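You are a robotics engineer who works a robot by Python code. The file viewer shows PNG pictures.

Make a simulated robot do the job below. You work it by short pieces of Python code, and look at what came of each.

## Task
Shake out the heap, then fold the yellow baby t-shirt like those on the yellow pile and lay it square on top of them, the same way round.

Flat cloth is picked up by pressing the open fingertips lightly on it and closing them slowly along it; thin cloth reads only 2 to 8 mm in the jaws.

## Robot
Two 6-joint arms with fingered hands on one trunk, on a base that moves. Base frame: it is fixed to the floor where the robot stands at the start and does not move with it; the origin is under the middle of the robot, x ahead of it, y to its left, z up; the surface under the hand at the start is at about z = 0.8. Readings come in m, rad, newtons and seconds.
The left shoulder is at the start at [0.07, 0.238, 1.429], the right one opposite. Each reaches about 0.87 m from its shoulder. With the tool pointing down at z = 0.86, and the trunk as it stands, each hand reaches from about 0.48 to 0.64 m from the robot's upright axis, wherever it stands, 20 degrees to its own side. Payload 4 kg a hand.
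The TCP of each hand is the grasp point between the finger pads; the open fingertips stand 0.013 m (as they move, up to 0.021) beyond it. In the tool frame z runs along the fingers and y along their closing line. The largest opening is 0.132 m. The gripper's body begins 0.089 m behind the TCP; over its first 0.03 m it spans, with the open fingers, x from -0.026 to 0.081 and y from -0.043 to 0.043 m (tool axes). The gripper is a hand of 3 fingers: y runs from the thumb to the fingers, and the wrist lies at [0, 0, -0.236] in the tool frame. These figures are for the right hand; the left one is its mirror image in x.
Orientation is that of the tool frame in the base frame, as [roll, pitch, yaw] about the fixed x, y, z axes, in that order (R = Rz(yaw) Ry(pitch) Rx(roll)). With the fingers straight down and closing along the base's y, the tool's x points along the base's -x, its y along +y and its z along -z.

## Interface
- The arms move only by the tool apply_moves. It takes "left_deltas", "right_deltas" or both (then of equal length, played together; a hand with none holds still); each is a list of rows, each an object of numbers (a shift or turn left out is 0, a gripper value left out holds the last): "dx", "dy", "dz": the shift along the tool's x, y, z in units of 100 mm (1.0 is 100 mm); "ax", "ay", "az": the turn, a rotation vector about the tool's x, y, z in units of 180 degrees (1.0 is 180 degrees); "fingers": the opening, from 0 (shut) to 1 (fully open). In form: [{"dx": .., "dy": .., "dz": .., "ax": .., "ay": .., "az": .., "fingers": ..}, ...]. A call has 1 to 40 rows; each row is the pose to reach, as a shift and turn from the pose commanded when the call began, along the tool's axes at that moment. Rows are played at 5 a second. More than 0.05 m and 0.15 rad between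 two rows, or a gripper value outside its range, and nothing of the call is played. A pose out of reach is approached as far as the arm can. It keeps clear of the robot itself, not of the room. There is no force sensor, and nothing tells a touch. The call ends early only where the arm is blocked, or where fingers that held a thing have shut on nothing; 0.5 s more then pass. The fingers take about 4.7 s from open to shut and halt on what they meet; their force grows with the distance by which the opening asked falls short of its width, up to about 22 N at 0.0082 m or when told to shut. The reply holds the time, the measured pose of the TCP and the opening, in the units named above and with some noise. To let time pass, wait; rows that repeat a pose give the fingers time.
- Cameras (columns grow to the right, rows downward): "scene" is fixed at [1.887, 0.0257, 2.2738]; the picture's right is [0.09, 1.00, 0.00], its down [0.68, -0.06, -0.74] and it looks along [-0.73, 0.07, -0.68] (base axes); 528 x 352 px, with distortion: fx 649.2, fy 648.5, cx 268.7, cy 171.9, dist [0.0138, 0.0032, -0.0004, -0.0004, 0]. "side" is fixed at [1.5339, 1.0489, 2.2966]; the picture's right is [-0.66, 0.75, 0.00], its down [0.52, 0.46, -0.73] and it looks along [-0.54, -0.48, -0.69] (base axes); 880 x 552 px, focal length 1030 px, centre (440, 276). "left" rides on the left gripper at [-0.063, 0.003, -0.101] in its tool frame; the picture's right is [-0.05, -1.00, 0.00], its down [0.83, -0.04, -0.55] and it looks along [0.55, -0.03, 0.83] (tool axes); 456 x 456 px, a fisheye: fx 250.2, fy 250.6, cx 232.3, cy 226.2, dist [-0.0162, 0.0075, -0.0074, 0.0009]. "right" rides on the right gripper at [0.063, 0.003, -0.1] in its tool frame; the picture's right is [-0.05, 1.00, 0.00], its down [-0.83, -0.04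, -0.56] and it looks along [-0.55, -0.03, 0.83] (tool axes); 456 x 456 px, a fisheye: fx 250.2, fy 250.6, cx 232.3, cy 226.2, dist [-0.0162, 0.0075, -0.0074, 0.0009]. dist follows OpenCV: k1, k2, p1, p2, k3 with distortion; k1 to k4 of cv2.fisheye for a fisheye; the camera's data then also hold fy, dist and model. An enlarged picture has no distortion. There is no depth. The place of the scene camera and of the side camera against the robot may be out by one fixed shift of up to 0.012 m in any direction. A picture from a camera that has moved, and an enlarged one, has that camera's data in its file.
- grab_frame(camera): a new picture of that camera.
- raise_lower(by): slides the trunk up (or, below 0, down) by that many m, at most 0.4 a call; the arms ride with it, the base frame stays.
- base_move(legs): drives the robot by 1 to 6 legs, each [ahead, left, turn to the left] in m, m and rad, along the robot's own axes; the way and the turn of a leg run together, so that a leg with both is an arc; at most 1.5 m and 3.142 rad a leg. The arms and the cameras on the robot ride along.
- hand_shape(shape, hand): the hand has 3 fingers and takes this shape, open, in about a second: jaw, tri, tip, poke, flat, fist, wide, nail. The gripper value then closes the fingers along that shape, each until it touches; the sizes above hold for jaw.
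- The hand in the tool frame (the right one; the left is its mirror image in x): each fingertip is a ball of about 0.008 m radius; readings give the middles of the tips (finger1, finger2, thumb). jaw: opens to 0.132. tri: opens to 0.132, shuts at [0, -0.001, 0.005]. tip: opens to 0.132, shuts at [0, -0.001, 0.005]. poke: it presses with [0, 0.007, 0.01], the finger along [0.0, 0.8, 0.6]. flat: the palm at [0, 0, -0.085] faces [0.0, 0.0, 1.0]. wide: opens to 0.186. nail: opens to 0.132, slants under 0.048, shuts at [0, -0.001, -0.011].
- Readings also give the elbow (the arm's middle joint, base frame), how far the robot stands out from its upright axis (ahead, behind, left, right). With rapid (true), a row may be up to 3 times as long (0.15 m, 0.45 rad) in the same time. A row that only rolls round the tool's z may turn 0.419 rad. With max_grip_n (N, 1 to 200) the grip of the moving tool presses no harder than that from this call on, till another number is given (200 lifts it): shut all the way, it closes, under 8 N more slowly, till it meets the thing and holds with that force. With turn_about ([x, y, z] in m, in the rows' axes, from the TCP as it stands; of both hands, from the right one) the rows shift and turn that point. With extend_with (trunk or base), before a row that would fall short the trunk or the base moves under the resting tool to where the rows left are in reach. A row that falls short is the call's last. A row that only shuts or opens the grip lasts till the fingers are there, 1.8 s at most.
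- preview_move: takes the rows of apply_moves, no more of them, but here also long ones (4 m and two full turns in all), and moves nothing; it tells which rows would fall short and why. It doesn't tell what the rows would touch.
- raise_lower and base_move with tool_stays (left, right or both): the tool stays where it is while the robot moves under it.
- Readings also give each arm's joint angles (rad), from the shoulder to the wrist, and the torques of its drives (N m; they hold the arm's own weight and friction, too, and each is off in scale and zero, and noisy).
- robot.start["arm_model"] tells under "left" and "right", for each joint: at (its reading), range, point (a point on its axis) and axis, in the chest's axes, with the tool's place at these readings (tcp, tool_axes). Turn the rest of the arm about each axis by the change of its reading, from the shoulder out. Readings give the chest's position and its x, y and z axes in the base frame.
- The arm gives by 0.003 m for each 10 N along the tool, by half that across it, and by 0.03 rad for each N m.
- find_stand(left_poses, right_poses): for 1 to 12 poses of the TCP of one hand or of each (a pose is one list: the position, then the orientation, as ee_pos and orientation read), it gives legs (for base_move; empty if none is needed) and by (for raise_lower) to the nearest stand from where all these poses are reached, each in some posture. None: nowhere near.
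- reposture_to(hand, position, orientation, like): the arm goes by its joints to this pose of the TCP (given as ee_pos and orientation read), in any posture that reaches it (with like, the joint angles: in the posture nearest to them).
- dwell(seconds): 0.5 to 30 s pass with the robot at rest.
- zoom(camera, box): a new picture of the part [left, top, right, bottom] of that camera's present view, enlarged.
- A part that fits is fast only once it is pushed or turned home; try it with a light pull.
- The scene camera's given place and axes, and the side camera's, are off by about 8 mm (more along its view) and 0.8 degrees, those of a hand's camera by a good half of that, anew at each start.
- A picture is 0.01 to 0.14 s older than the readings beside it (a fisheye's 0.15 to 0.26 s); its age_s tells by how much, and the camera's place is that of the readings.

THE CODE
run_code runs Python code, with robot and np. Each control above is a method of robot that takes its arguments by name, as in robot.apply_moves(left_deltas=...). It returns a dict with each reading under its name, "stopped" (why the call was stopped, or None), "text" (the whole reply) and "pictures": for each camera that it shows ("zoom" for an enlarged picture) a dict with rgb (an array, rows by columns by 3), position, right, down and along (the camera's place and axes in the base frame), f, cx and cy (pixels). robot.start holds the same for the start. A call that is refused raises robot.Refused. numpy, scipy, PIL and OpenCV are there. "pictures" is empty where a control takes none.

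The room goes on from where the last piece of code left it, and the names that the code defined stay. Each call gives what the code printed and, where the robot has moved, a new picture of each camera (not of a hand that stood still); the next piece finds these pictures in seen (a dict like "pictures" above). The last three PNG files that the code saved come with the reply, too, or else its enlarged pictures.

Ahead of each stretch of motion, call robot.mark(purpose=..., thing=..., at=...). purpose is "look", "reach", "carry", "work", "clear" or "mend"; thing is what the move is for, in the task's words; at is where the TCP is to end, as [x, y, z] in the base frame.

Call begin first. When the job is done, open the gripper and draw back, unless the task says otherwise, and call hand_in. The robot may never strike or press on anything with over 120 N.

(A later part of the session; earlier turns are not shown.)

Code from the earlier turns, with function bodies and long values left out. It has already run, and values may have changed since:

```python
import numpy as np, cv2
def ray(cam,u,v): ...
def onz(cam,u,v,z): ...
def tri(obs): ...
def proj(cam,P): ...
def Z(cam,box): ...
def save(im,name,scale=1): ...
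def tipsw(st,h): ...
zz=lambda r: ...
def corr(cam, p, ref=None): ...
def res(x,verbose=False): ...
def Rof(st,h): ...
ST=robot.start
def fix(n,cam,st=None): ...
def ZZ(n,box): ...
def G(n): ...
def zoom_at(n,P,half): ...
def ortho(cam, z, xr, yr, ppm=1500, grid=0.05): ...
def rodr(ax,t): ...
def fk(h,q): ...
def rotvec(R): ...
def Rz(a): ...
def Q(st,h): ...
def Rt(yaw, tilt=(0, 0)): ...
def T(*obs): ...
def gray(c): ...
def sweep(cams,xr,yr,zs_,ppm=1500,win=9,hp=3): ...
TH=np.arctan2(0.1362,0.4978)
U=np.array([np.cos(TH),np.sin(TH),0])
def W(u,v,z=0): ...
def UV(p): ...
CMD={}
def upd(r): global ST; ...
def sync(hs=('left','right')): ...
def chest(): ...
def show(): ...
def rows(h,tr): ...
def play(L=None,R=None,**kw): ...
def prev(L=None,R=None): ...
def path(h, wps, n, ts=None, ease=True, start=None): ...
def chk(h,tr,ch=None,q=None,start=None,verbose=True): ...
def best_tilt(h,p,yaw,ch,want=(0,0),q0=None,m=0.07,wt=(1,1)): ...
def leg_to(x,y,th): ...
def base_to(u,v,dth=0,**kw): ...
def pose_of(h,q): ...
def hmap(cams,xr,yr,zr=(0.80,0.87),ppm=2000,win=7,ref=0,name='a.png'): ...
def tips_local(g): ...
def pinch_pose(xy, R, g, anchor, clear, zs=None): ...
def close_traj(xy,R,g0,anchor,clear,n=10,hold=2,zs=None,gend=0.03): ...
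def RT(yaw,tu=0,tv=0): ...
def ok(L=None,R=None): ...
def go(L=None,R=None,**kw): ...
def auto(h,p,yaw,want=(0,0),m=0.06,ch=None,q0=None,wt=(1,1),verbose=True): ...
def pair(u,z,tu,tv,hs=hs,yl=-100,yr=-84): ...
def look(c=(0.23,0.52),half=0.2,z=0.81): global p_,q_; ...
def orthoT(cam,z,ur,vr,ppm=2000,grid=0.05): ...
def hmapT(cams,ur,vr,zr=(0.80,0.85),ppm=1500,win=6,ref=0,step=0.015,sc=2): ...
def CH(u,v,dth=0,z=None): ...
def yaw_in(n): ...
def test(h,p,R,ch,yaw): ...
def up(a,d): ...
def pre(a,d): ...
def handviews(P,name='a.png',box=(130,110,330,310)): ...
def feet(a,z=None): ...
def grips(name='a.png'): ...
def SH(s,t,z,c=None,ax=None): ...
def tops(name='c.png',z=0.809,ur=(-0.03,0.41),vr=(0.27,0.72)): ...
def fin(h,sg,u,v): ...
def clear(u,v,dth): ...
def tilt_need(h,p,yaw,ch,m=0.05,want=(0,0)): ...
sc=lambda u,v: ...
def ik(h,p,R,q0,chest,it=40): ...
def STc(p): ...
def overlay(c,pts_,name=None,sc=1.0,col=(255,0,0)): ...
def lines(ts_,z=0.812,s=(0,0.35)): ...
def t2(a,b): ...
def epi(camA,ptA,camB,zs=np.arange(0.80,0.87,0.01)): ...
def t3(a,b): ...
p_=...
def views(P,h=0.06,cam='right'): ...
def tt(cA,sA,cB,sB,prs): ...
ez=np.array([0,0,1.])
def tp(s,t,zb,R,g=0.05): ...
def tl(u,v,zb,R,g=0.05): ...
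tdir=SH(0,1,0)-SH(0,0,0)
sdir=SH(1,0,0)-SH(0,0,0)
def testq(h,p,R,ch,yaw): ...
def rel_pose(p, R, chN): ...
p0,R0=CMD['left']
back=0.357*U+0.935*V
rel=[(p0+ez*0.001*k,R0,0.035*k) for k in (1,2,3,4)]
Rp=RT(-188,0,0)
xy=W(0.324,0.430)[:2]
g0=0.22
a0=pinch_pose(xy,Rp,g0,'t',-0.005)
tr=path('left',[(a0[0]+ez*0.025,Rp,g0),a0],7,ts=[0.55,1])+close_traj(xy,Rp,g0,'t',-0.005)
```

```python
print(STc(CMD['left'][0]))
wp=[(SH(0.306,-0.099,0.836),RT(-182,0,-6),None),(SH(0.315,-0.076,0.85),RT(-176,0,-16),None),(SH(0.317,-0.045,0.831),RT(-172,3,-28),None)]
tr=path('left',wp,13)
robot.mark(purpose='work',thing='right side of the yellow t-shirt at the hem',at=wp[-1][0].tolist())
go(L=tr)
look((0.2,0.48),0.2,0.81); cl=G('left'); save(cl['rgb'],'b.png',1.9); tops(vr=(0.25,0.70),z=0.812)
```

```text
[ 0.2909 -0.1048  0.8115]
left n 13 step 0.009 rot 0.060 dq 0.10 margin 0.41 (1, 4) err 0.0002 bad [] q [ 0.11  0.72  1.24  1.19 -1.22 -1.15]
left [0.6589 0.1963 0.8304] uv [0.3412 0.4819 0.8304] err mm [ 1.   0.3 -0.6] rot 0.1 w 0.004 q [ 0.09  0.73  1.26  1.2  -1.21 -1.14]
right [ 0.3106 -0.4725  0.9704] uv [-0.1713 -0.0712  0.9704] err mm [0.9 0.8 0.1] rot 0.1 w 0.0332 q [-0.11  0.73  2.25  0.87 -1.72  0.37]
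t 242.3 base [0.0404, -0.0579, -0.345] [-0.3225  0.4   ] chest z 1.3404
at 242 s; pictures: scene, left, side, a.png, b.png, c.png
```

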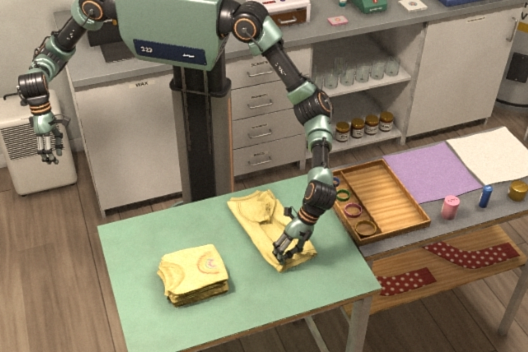

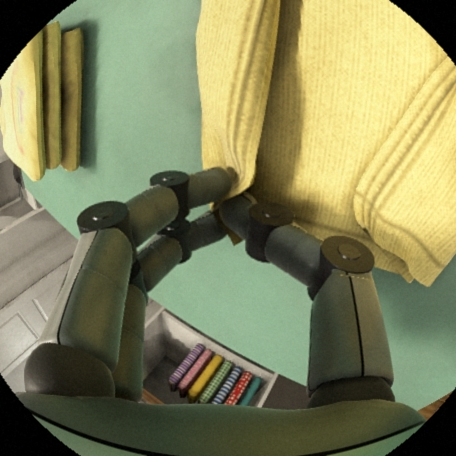

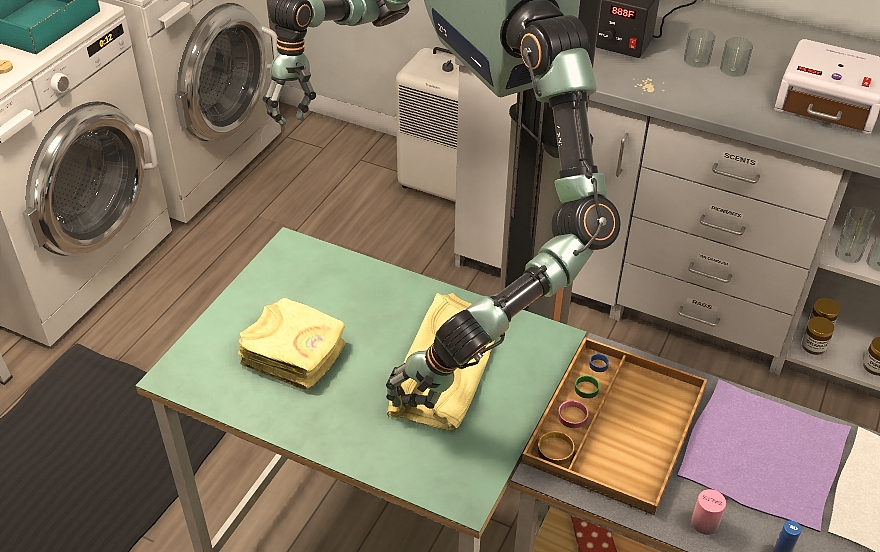

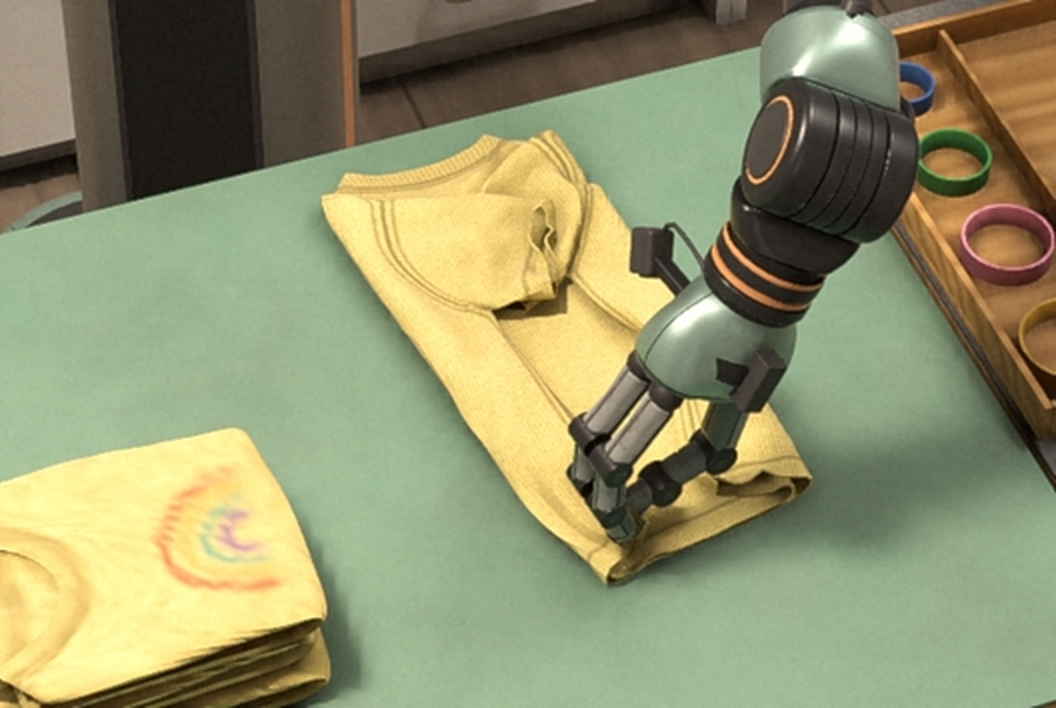

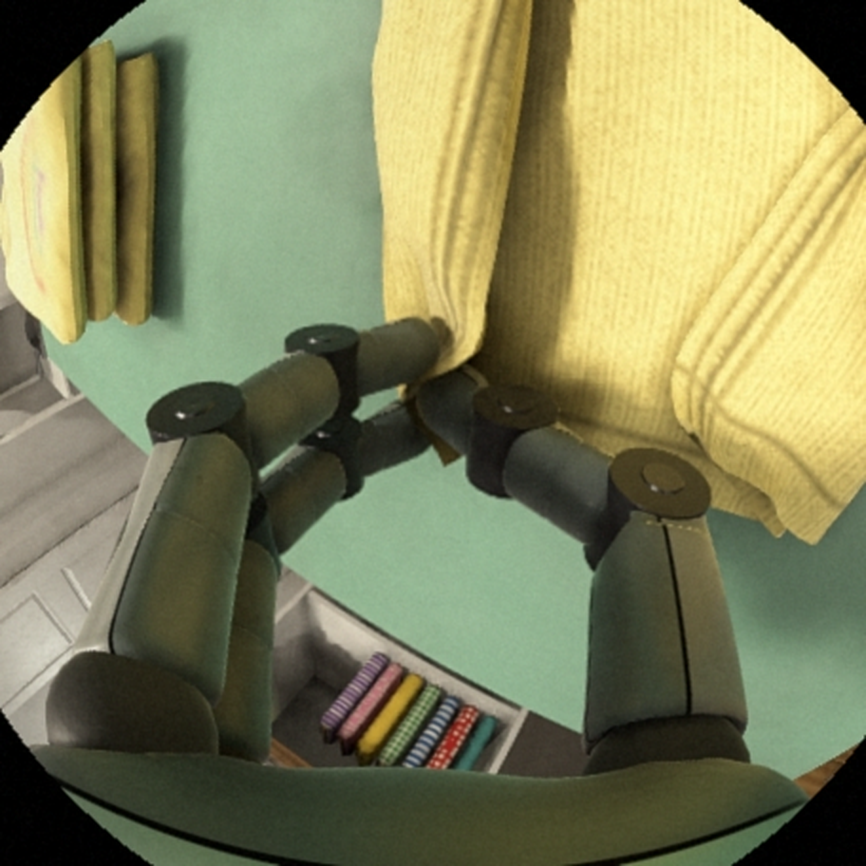

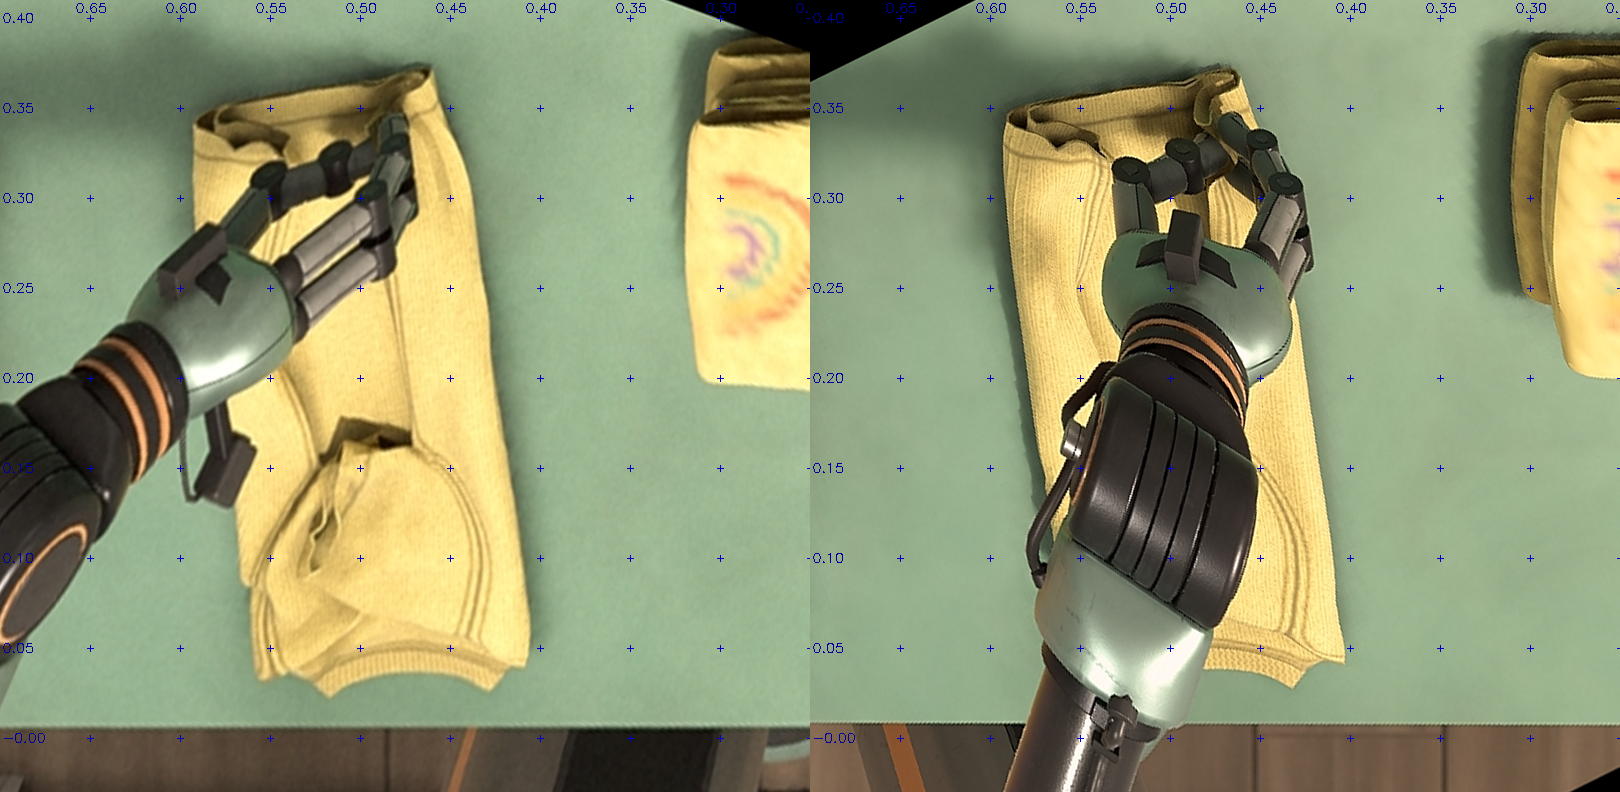

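```python
p0,R0=CMD['left']
pa=p0-0.011*R0[:,1]+ez*0.003
rel=[(p0+(pa-p0)*k,R0,0.17*k) for k in (0.25,0.5,0.75,1.0)]
pb=pa+0.028*tdir+ez*0.011
pc=SH(0.27,0.04,0.90)
tr=rel+path('left',[(pb,R0,0.2),(pb+0.015*tdir-0.012*sdir+ez*0.03,RT(-168,3,-25),0.25),(pc,RT(-160,5,-20),0.26)],11,ts=[0.38,0.68,1],start=rel[-1])
robot.mark(purpose='clear',thing='right hem corner of the yellow t-shirt',at=pc.tolist())
go(L=tr)
look((0.2,0.48),0.2,0.81); cl=G('left'); save(cl['rgb'],'b.png',1.9); tops(vr=(0.25,0.70),z=0.812)
```

```text
left n 15 step 0.016 rot 0.051 dq 0.16 margin 0.61 (14, 0) err 0.0002 bad [] q [-0.54  1.41  1.72  1.59 -0.77 -0.6 ]
left [0.5828 0.255  0.8991] uv [0.2833 0.5586 0.8991] err mm [ 1.5 -0.8 -0.9] rot 0.2 w 0.0332 q [-0.63  1.51  1.74  1.68 -0.66 -0.61]
right [ 0.3107 -0.4724  0.9705] uv [-0.1711 -0.0712  0.9705] err mm [1.  0.9 0.2] rot 0.1 w 0.0332 q [-0.11  0.73  2.25  0.87 -1.72  0.37]
t 245.8 base [0.0404, -0.058, -0.345] [-0.3225  0.3999] chest z 1.3404
at 246 s; pictures: scene, left, side, a.png, b.png, c.png
```

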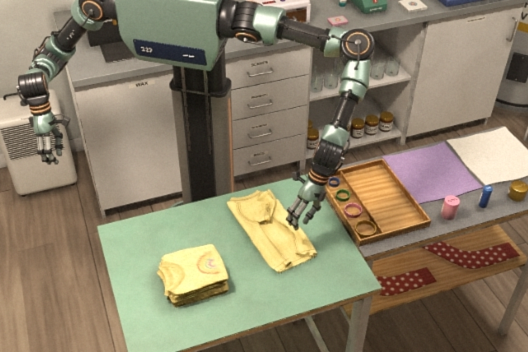

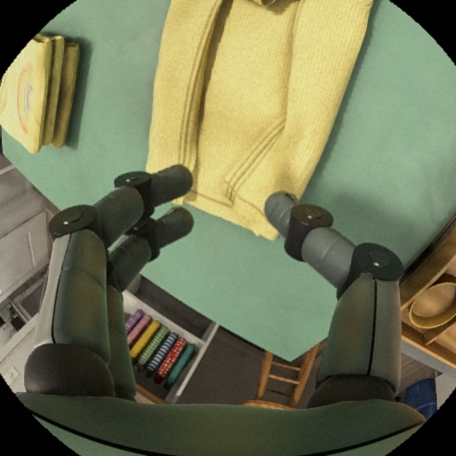

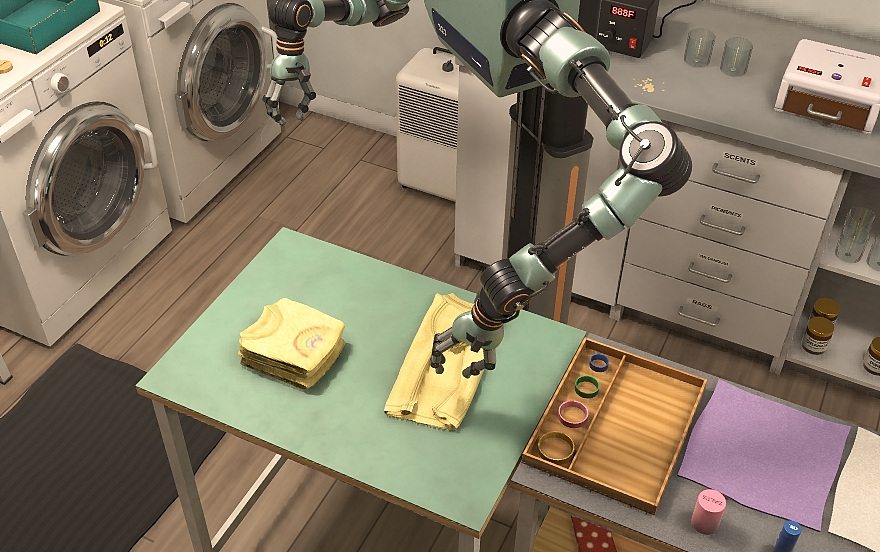

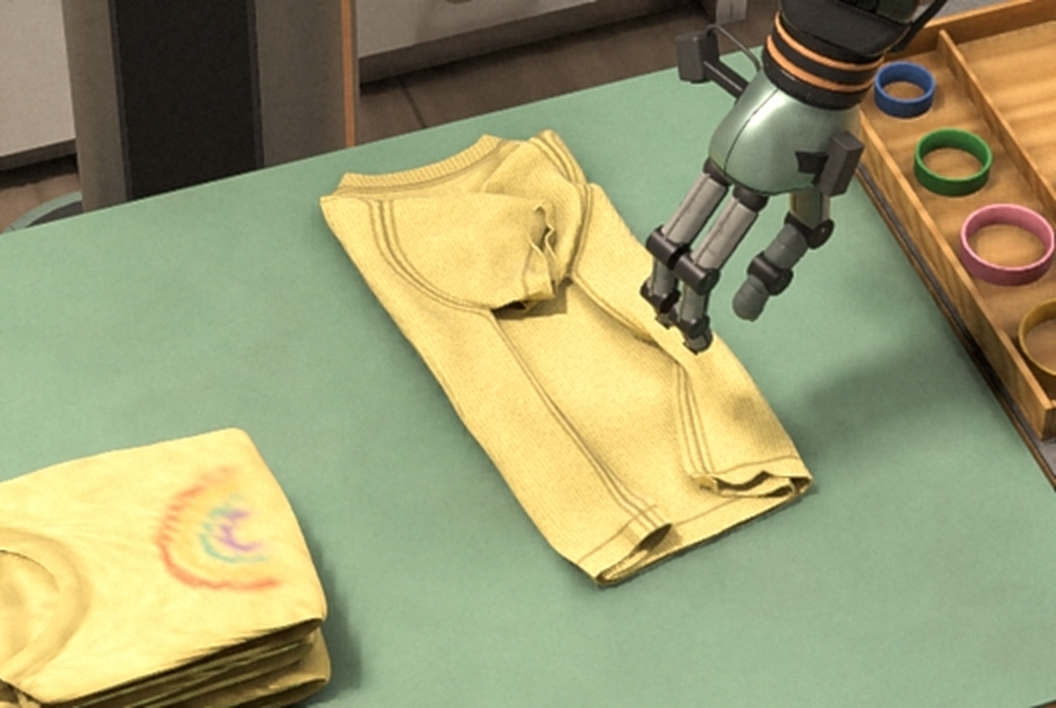

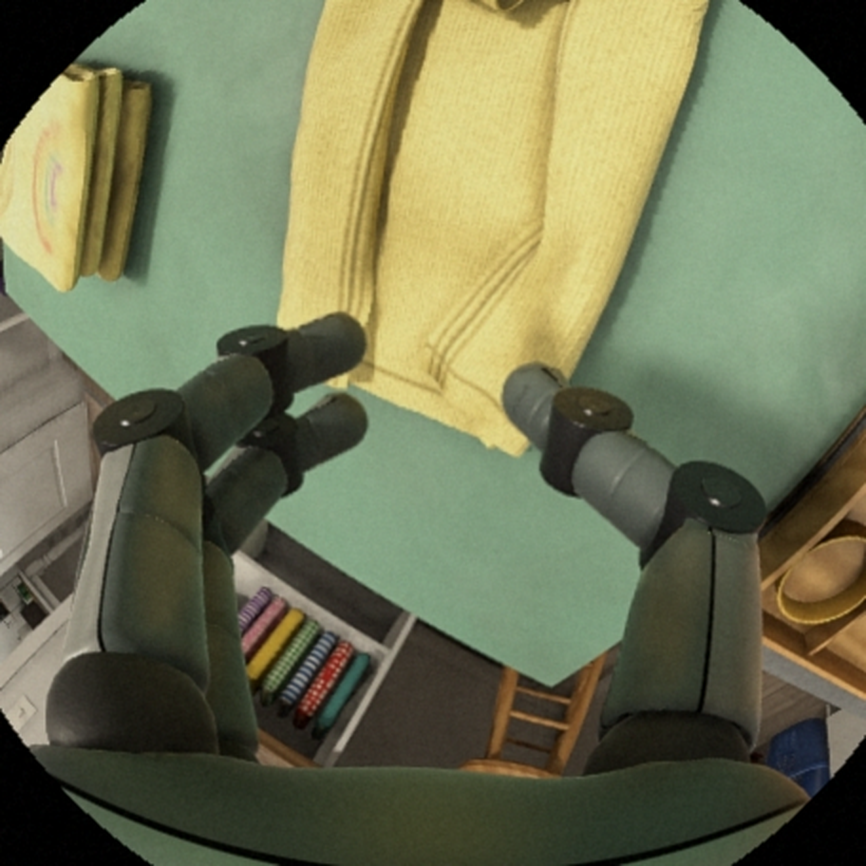

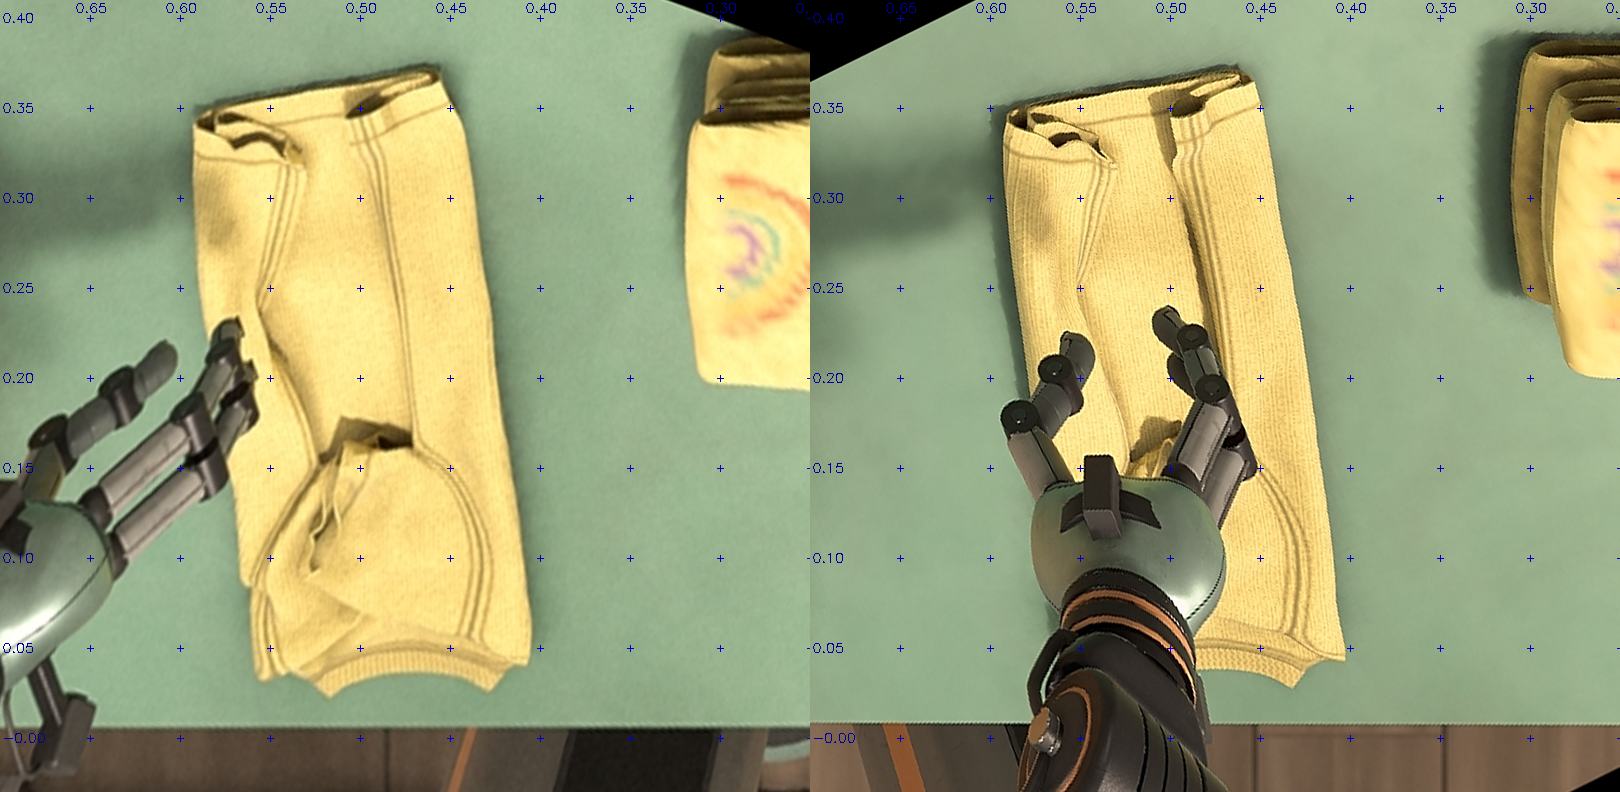

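```python
Pp=W(0.305,0.22,0.84)
a_=zoom_at('side',Pp,0.1); b_=zoom_at('scene',Pp,0.1)
save(a_['rgb'],'a.png',1.3); save(b_['rgb'],'b.png',2)
save(np.hstack([orthoT(c,0.855,(0.20,0.42),(0.10,0.33),3300,0.02) for c in (b_,a_)]),'c.png')
```

```text
at 246 s; pictures: a.png, b.png, c.png
```

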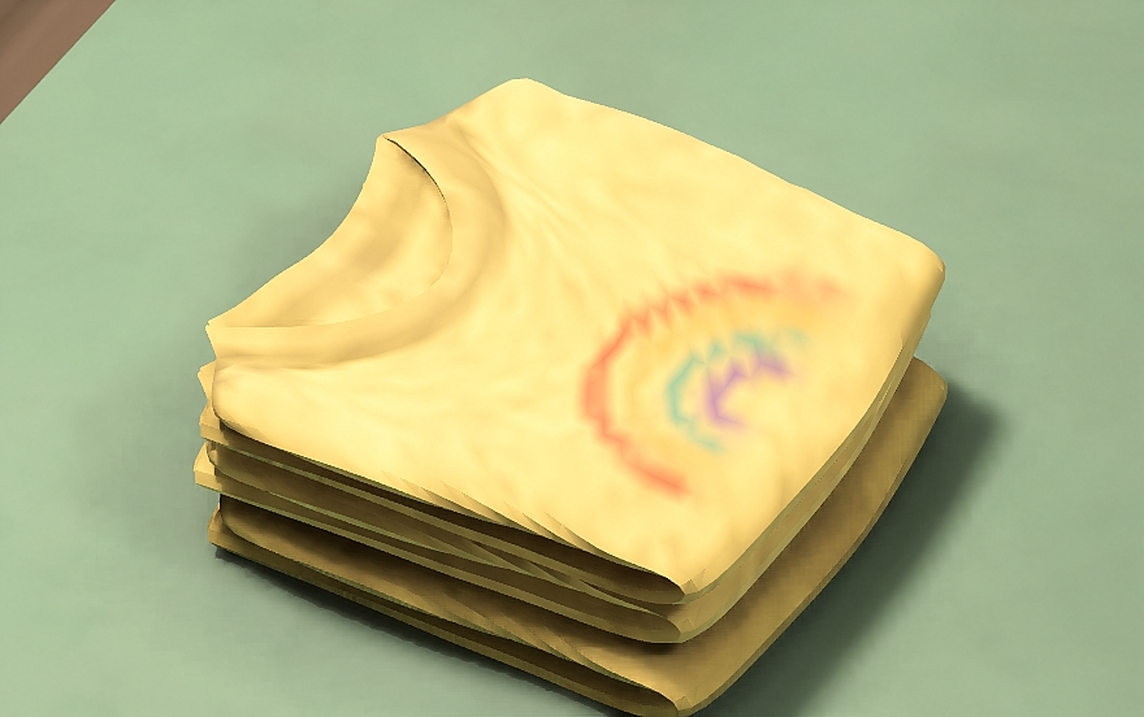

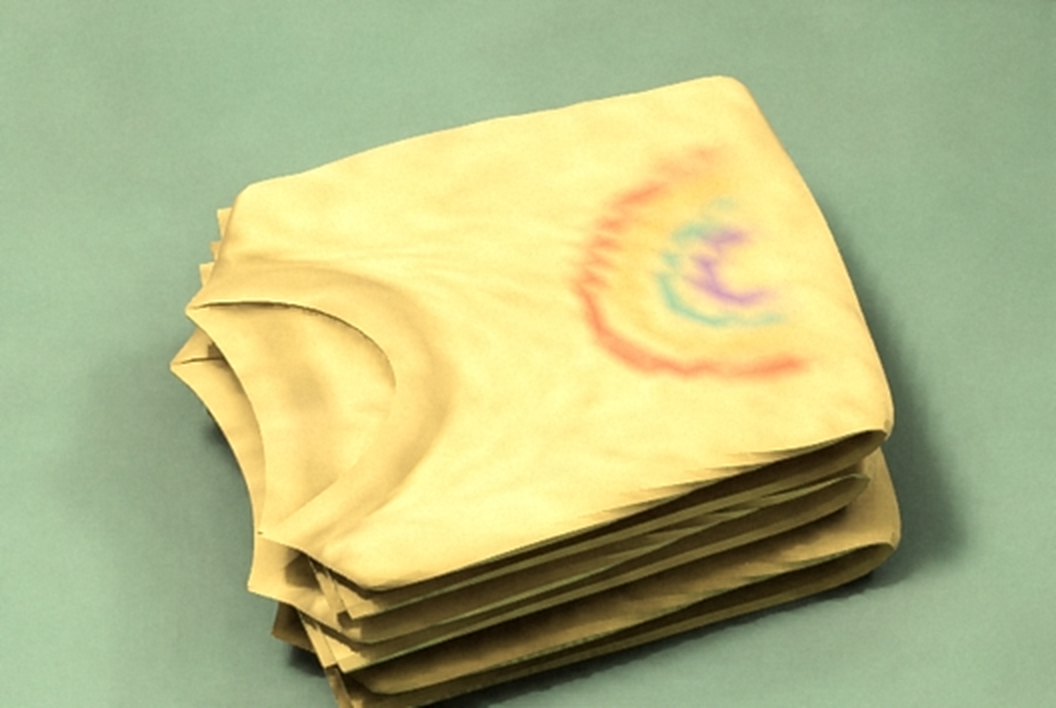

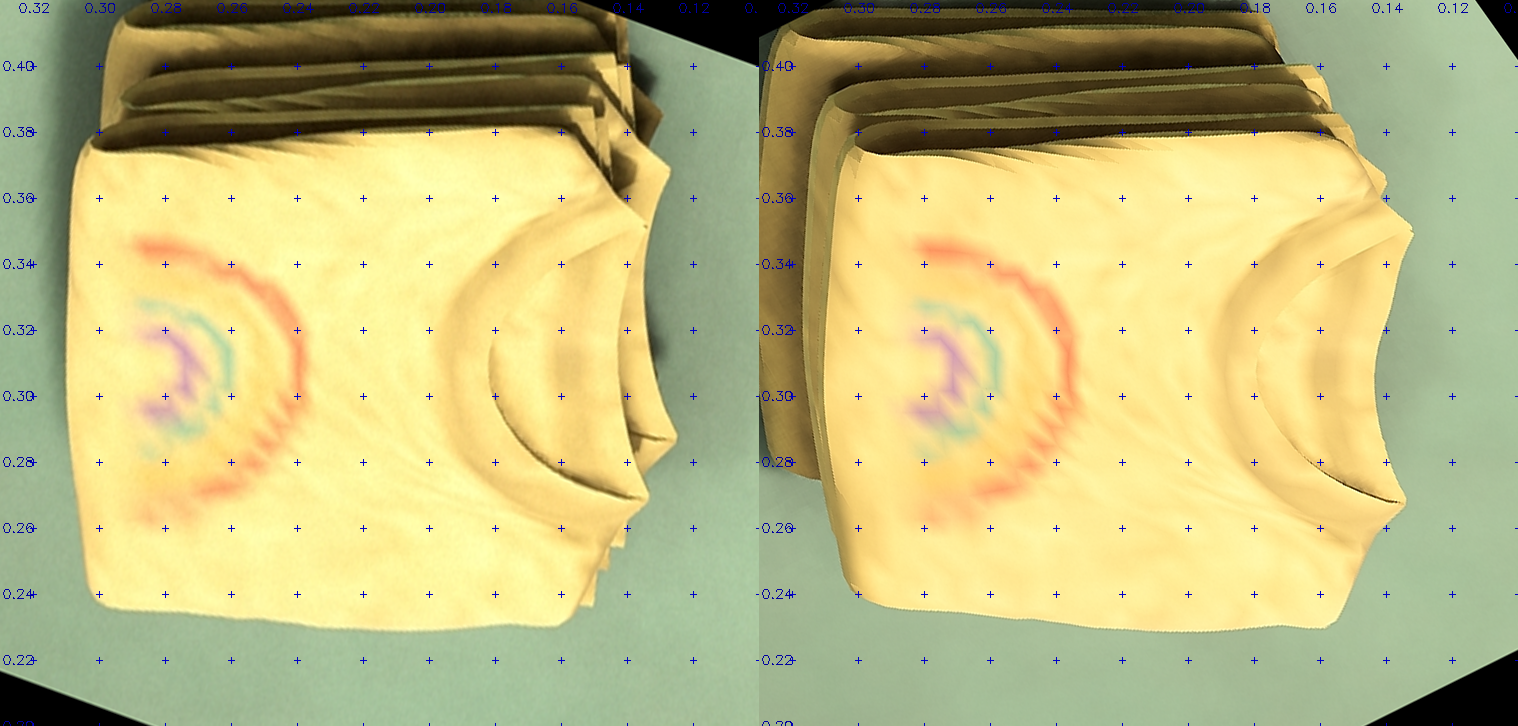

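```python
C0=(0.0255,0.479); AX=7.7
tdir=SH(0,1,0)-SH(0,0,0); sdir=SH(1,0,0)-SH(0,0,0)
def RS(yaw,ts,tt):
    a=np.radians(AX); return RT(yaw+AX,ts*np.cos(a)-tt*np.sin(a),ts*np.sin(a)+tt*np.cos(a))
def base_s(sb): 
    b=UV(SH(sb,0,0)); return (b[0],b[1],AX)
def mintilt(p,ts,ch,m=0.05):
    for tt in np.arange(10,60,1.0):
        q,e,mar=test('left',p,RS(-90,ts,-tt),ch,-90)
        if e<1e-3 and mar>=m: return tt,q
    return None,None
for sb,z in [(-0.36,1.34),(-0.38,1.30),(-0.33,1.40)]:
    ch=CH(*base_s(sb),z); print(sb,z,np.round(base_s(sb),3))
    for s,zz,ts in [(0.32,0.812,-3),(0.28,0.877,0),(0.165,0.935,10),(0.09,0.915,22),(0.036,0.845,32)]:
        print('   ',s,mintilt(SH(s,0.052,zz),ts,ch))
for sb,z in [(-0.47,1.34),(-0.47,1.45),(-0.36,1.50)]:
    ch=CH(*base_s(sb),z); print(sb,z,np.round(base_s(sb),3))
    for s,zz,ts in [(0.165,0.935,10),(0.09,0.915,22),(0.036,0.845,32)]:
        print('   ',s,mintilt(SH(s,0.052,zz),ts,ch))
```

```text
-0.36 1.34 [-0.331  0.431  7.7  ]
    0.32 (None, None)
    0.28 (np.float64(10.0), array([ 0.98, -0.23,  0.41,  0.05, -1.37,  0.18]))
    0.165 (np.float64(39.0), array([ 0.26, -0.11,  1.63,  0.57, -1.67,  0.14]))
    0.09 (np.float64(43.0), array([-0.12, -0.12,  1.95,  0.64, -1.44,  0.01]))
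    0.036 (np.float64(44.0), array([-0.4 , -0.12,  1.89,  0.78, -1.05, -0.32]))
-0.38 1.3 [-0.351  0.428  7.7  ]
    0.32 (None, None)
    0.28 (np.float64(11.0), array([ 1.16, -0.22,  0.19,  0.11, -1.32,  0.18]))
    0.165 (np.float64(38.0), array([ 0.36, -0.12,  1.63,  0.55, -1.75,  0.2 ]))
    0.09 (np.float64(44.0), array([-0.03, -0.11,  1.98,  0.65, -1.52,  0.09]))
    0.036 (np.float64(45.0), array([-0.35, -0.12,  1.98,  0.75, -1.15, -0.22]))
-0.33 1.4 [-0.302  0.435  7.7  ]
    0.32 (None, None)
    0.28 (np.float64(10.0), array([ 0.85, -0.23,  0.45,  0.02, -1.28,  0.17]))
    0.165 (np.float64(38.0), array([ 0.14, -0.12,  1.61,  0.54, -1.55,  0.05]))
    0.09 (np.float64(42.0), array([-0.23, -0.12,  1.87,  0.65, -1.29, -0.12]))
    0.036 (np.float64(42.0), array([-0.45, -0.12,  1.75,  0.84, -0.91, -0.49]))
-0.47 1.34 [-0.44   0.416  7.7  ]
    0.165 (np.float64(20.0), array([ 0.66, -0.22,  1.12,  0.16, -1.58,  0.13]))
    0.09 (np.float64(39.0), array([ 0.22, -0.11,  1.59,  0.56, -1.4 ,  0.02]))
    0.036 (np.float64(41.0), array([-0.07, -0.11,  1.63,  0.68, -1.07, -0.22]))
-0.47 1.45 [-0.44   0.416  7.7  ]
    0.165 (np.float64(13.0), array([ 0.7 , -0.23,  0.72,  0.03, -1.23,  0.13]))
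    0.09 (np.float64(35.0), array([ 0.22, -0.12,  1.27,  0.54, -1.13, -0.14]))
    0.036 (np.float64(36.0), array([ 0.01, -0.12,  1.22,  0.74, -0.79, -0.45]))
-0.36 1.5 [-0.331  0.431  7.7  ]
    0.165 (np.float64(33.0), array([ 0.26, -0.12,  1.17,  0.48, -1.27, -0.09]))
    0.09 (np.float64(37.0), array([-0.1 , -0.12,  1.46,  0.62, -1.05, -0.26]))
    0.036 (np.float64(36.0), array([-0.24, -0.12,  1.29,  0.89, -0.68, -0.68]))
at 246 s; pictures: none, as the robot has not moved
```

```python
for sb in (-0.34,-0.33,-0.32):
    ch=CH(*base_s(sb)); print(sb,round(clear(*base_s(sb)),3),[test('left',SH(s,0.054,z),RS(-84,-2,-22),ch,-90) for s,z in((0.325,0.812),(0.305,0.812),(0.325,0.86))].__repr__().replace('np.float64',''))
b0=np.array([-0.3225,0.40,np.degrees(chest()[3]-TH)]); b1=np.array(base_s(-0.33))
q=Q(ST,'left')
for k in np.linspace(0,1,9):
    b=b0+(b1-b0)*k; q,e,mar=ik('left',*CMD['left'],q,CH(*b)); print(np.round(b,2),np.round(q,2),round(e,4),round(mar.min(),2))
```

```text
-0.34 0.108 [(array([ 0.83, -0.13,  0.53,  0.27, -1.35,  0.19]), (0.0507), (0.18)), (array([ 0.82, -0.14,  0.53,  0.27, -1.34,  0.17]), (0.0336), (0.17)), (array([ 0.89, -0.14,  0.53,  0.28, -1.41,  0.2 ]), (0.0307), (0.19))]
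-0.33 0.098 [(array([ 0.82, -0.14,  0.53,  0.27, -1.34,  0.18]), (0.0422), (0.18)), (array([ 0.81, -0.14,  0.53,  0.27, -1.34,  0.17]), (0.0251), (0.17)), (array([ 0.87, -0.14,  0.57,  0.28, -1.43,  0.2 ]), (0.021), (0.18))]
-0.32 0.088 [(array([ 0.82, -0.14,  0.53,  0.27, -1.34,  0.17]), (0.0336), (0.17)), (array([ 0.97, -0.15,  0.19,  0.33, -1.15,  0.1 ]), (0.0144), (0.15)), (array([ 0.92, -0.15,  0.45,  0.3 , -1.36,  0.17]), (0.0109), (0.19))]
[ -0.32   0.4  -35.07] [-0.5   1.37  1.72  1.55 -0.81 -0.59] 0.0 0.65
[ -0.32   0.4  -29.72] [-0.13  0.96  1.69  1.2  -1.25 -0.65] 0.0 0.76
[ -0.32   0.41 -24.38] [ 0.08  0.71  1.64  0.99 -1.47 -0.75] 0.0 0.54
[ -0.31   0.41 -19.03] [ 0.22  0.5   1.58  0.8  -1.6  -0.85] 0.0 0.41
[ -0.31   0.42 -13.68] [ 0.33  0.32  1.51  0.64 -1.67 -0.94] 0.0001 0.34
[-0.31  0.42 -8.34] [ 0.42  0.16  1.42  0.49 -1.7  -1.03] 0.0001 0.3
[-0.31  0.43 -2.99] [ 0.49  0.02  1.33  0.36 -1.7  -1.11] 0.0001 0.23
[-0.3   0.43  2.35] [ 0.55 -0.11  1.22  0.26 -1.68 -1.17] 0.0001 0.12
[-0.3   0.43  7.7 ] [ 0.62 -0.22  1.09  0.17 -1.64 -1.22] 0.0001 0.03
at 246 s; pictures: none, as the robot has not moved
```

```python
for sb in (-0.29,-0.28,-0.27):
  for cz in (1.34,1.30):
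    ch=CH(*base_s(sb),cz); print(sb,cz,round(clear(*base_s(sb)),3),[test('left',SH(s,0.054,z),RS(-84,-2,-22),ch,-90) for s,z in((0.325,0.812),(0.305,0.812),(0.28,0.877))].__repr__().replace('np.float64',''))
b1=np.array(base_s(-0.275)); chN=CH(*b1)
pl=SH(0.325,0.07,0.885); Rl=RS(-110,-2,-22)
L=path('left',[(pl,Rl,0.27)],12); q=chk('left',L)
for k in np.linspace(0,1,5):
    b=b0+(b1-b0)*k; q,e,mar=ik('left',pl,Rl,q,CH(*b)); print(np.round(b,2),np.round(q,2),round(e,4),round(mar.min(),2))
pr,Rr=rel_pose(SH(0.31,-0.09,0.92),RS(-96,-2,22),chN)
R=path('right',[(pr,Rr,0.27)],12); print(np.round(UV(pr),3)); print(ok(L,R))
```

```text
-0.29 1.34 0.058 [(array([ 1.02, -0.15,  0.08,  0.34, -1.11,  0.08]), (0.0057), (0.05)), (array([ 0.76, -0.16,  0.57,  0.28, -1.34,  0.15]), (0.0), (0.14)), (array([ 0.57, -0.19,  1.09,  0.23, -1.67,  0.23]), (0.0), (0.05))]
-0.29 1.3 0.058 [(array([ 0.82, -0.16,  0.59,  0.28, -1.42,  0.18]), (0.0), (0.16)), (array([ 0.7 , -0.17,  0.81,  0.26, -1.51,  0.2 ]), (0.0001), (0.11)), (array([ 0.59, -0.2 ,  1.2 ,  0.22, -1.78,  0.27]), (0.0), (0.04))]
-0.28 1.34 0.049 [(array([ 0.86, -0.15,  0.39,  0.3 , -1.26,  0.12]), (0.0), (0.17)), (array([ 0.69, -0.16,  0.7 ,  0.27, -1.39,  0.16]), (0.0002), (0.11)), (array([ 0.54, -0.2 ,  1.15,  0.22, -1.69,  0.23]), (0.0), (0.03))]
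-0.28 1.3 0.049 [(array([ 0.75, -0.16,  0.71,  0.27, -1.47,  0.19]), (0.0), (0.13)), (array([ 0.65, -0.17,  0.89,  0.25, -1.54,  0.2 ]), (0.0001), (0.09)), (array([ 0.55, -0.21,  1.25,  0.21, -1.8 ,  0.27]), (0.0), (0.02))]
-0.27 1.34 0.039 [(array([ 0.76, -0.16,  0.57,  0.28, -1.34,  0.15]), (0.0), (0.14)), (array([ 0.63, -0.17,  0.79,  0.25, -1.43,  0.17]), (0.0001), (0.09)), (array([ 0.5 , -0.21,  1.21,  0.21, -1.71,  0.23]), (0.0), (0.01))]
-0.27 1.3 0.039 [(array([ 0.7 , -0.17,  0.81,  0.26, -1.51,  0.2 ]), (0.0001), (0.11)), (array([ 0.6 , -0.18,  0.97,  0.24, -1.57,  0.21]), (0.0), (0.07)), (array([ 0.51, -0.22,  1.31,  0.2 , -1.82,  0.27]), (0.0), (-0.0))]
left n 12 step 0.007 rot 0.109 dq 0.15 margin 0.64 (0, 0) err 0.0002 bad [] q [-0.1   1.06  1.32  1.47 -1.22  0.07]
[ -0.32   0.4  -35.07] [-0.08  1.05  1.32  1.45 -1.22  0.08] 0.0 0.78
[ -0.3    0.41 -24.38] [ 0.27  0.68  1.3   1.02 -1.51  0.04] 0.0001 0.49
[ -0.28   0.42 -13.68] [ 0.46  0.36  1.23  0.71 -1.64 -0.06] 0.0 0.36
[-0.27  0.43 -2.99] [ 0.59  0.09  1.1   0.46 -1.67 -0.16] 0.0 0.33
[-0.25  0.44  7.7 ] [ 0.7  -0.15  0.92  0.28 -1.62 -0.24] 0.0 0.13
[ 0.106 -0.013  0.92 ]
left n 12 step 0.007 rot 0.109 dq 0.15 margin 0.64 (0, 0) err 0.0002 bad [] q [-0.1   1.06  1.32  1.47 -1.22  0.07]
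right n 12 step 0.031 rot 0.042 dq 0.13 margin -0.00 (4, 4) err 0.0000 bad [4] q [ 0.63 -0.13  1.14  0.29 -1.78  0.24]
True
at 246 s; pictures: scene, side
```

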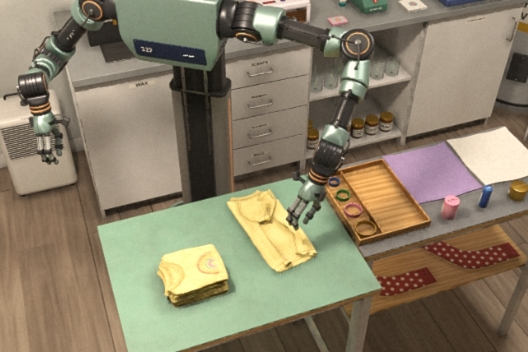

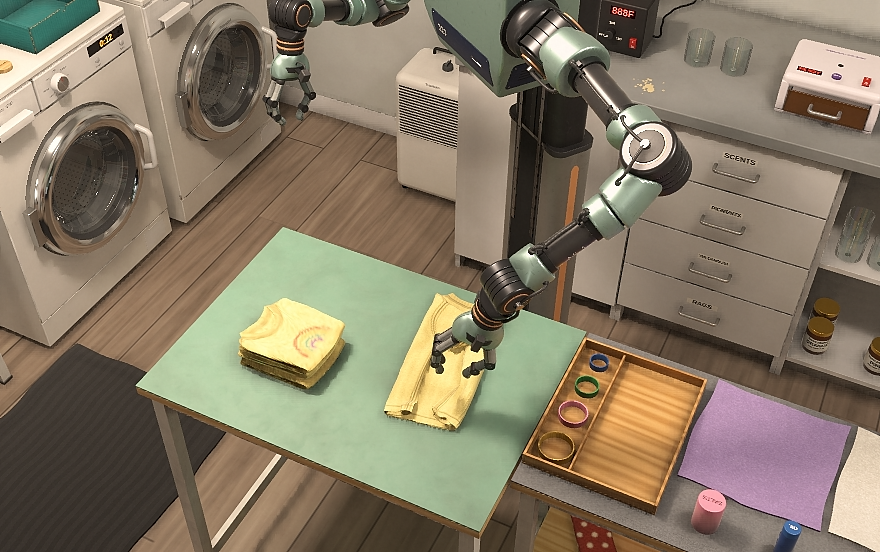

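```python
b1=np.array(base_s(-0.277)); chN=CH(*b1)
pr,Rr=rel_pose(SH(0.31,-0.09,0.915),RS(-96,0,22),chN)
pv=(CMD['right'][0]+pr)/2-ez*0.015
Rv=rel_pose(pv,RS(-90,9,20),chN)[1]
R=path('right',[(pv,Rv,0.27),(pr,Rr,0.27)],12)
robot.mark(purpose='reach',thing='hem corners of the yellow t-shirt',at=SH(0.32,0,0.812).tolist())
if go(L,R):
    r=base_to(*b1,tool_stays='left'); print(r.get('stopped')); show()
    look((0.2,0.5),0.2,0.81)
    cl=zoom_at('left',SH(0.31,0.02,0.81),0.09); cr=zoom_at('right',SH(0.31,-0.02,0.81),0.09)
    save(np.hstack([orthoT(c,0.81,(0.26,0.39),(0.43,0.61),3000,0.02) for c in (cl,cr,q_)]),'c.png')
```

```text
left n 12 step 0.007 rot 0.109 dq 0.15 margin 0.64 (0, 0) err 0.0002 bad [] q [-0.1   1.06  1.32  1.47 -1.22  0.07]
right n 12 step 0.031 rot 0.048 dq 0.12 margin 0.13 (10, 1) err 0.0000 bad [] q [ 0.61 -0.13  1.17  0.28 -1.75  0.23]
left [0.6283 0.3015 0.8842] uv [0.3394 0.5915 0.8842] err mm [ 1.3 -0.1 -0.8] rot 0.1 w 0.0344 q [-0.13  1.09  1.35  1.5  -1.19  0.09]
right [ 0.5648 -0.3424  0.9149] uv [ 0.1083 -0.0128  0.9149] err mm [ 0.7  1.3 -0.1] rot 0.2 w 0.0356 q [ 0.6  -0.13  1.19  0.28 -1.76  0.23]
t 248.8 base [0.0404, -0.0579, -0.345] [-0.3225  0.4   ] chest z 1.3403
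None
left [0.6293 0.2985 0.8839] uv [0.3396 0.5883 0.8839] err mm [0. 0. 0.] rot 0.0 w 0.0344 q [ 0.68 -0.14  0.95  0.28 -1.63 -0.24]
right [0.6767 0.1451 0.915 ] uv [0.3448 0.4279 0.915 ] err mm [0. 0. 0.] rot 0.0 w 0.0356 q [ 0.6  -0.13  1.2   0.28 -1.76  0.24]
t 255.2 base [0.0984, 0.0006, 0.393] [-0.2511  0.4411] chest z 1.3403
at 255 s; pictures: scene, right, left, side, a.png, b.png, c.png
```

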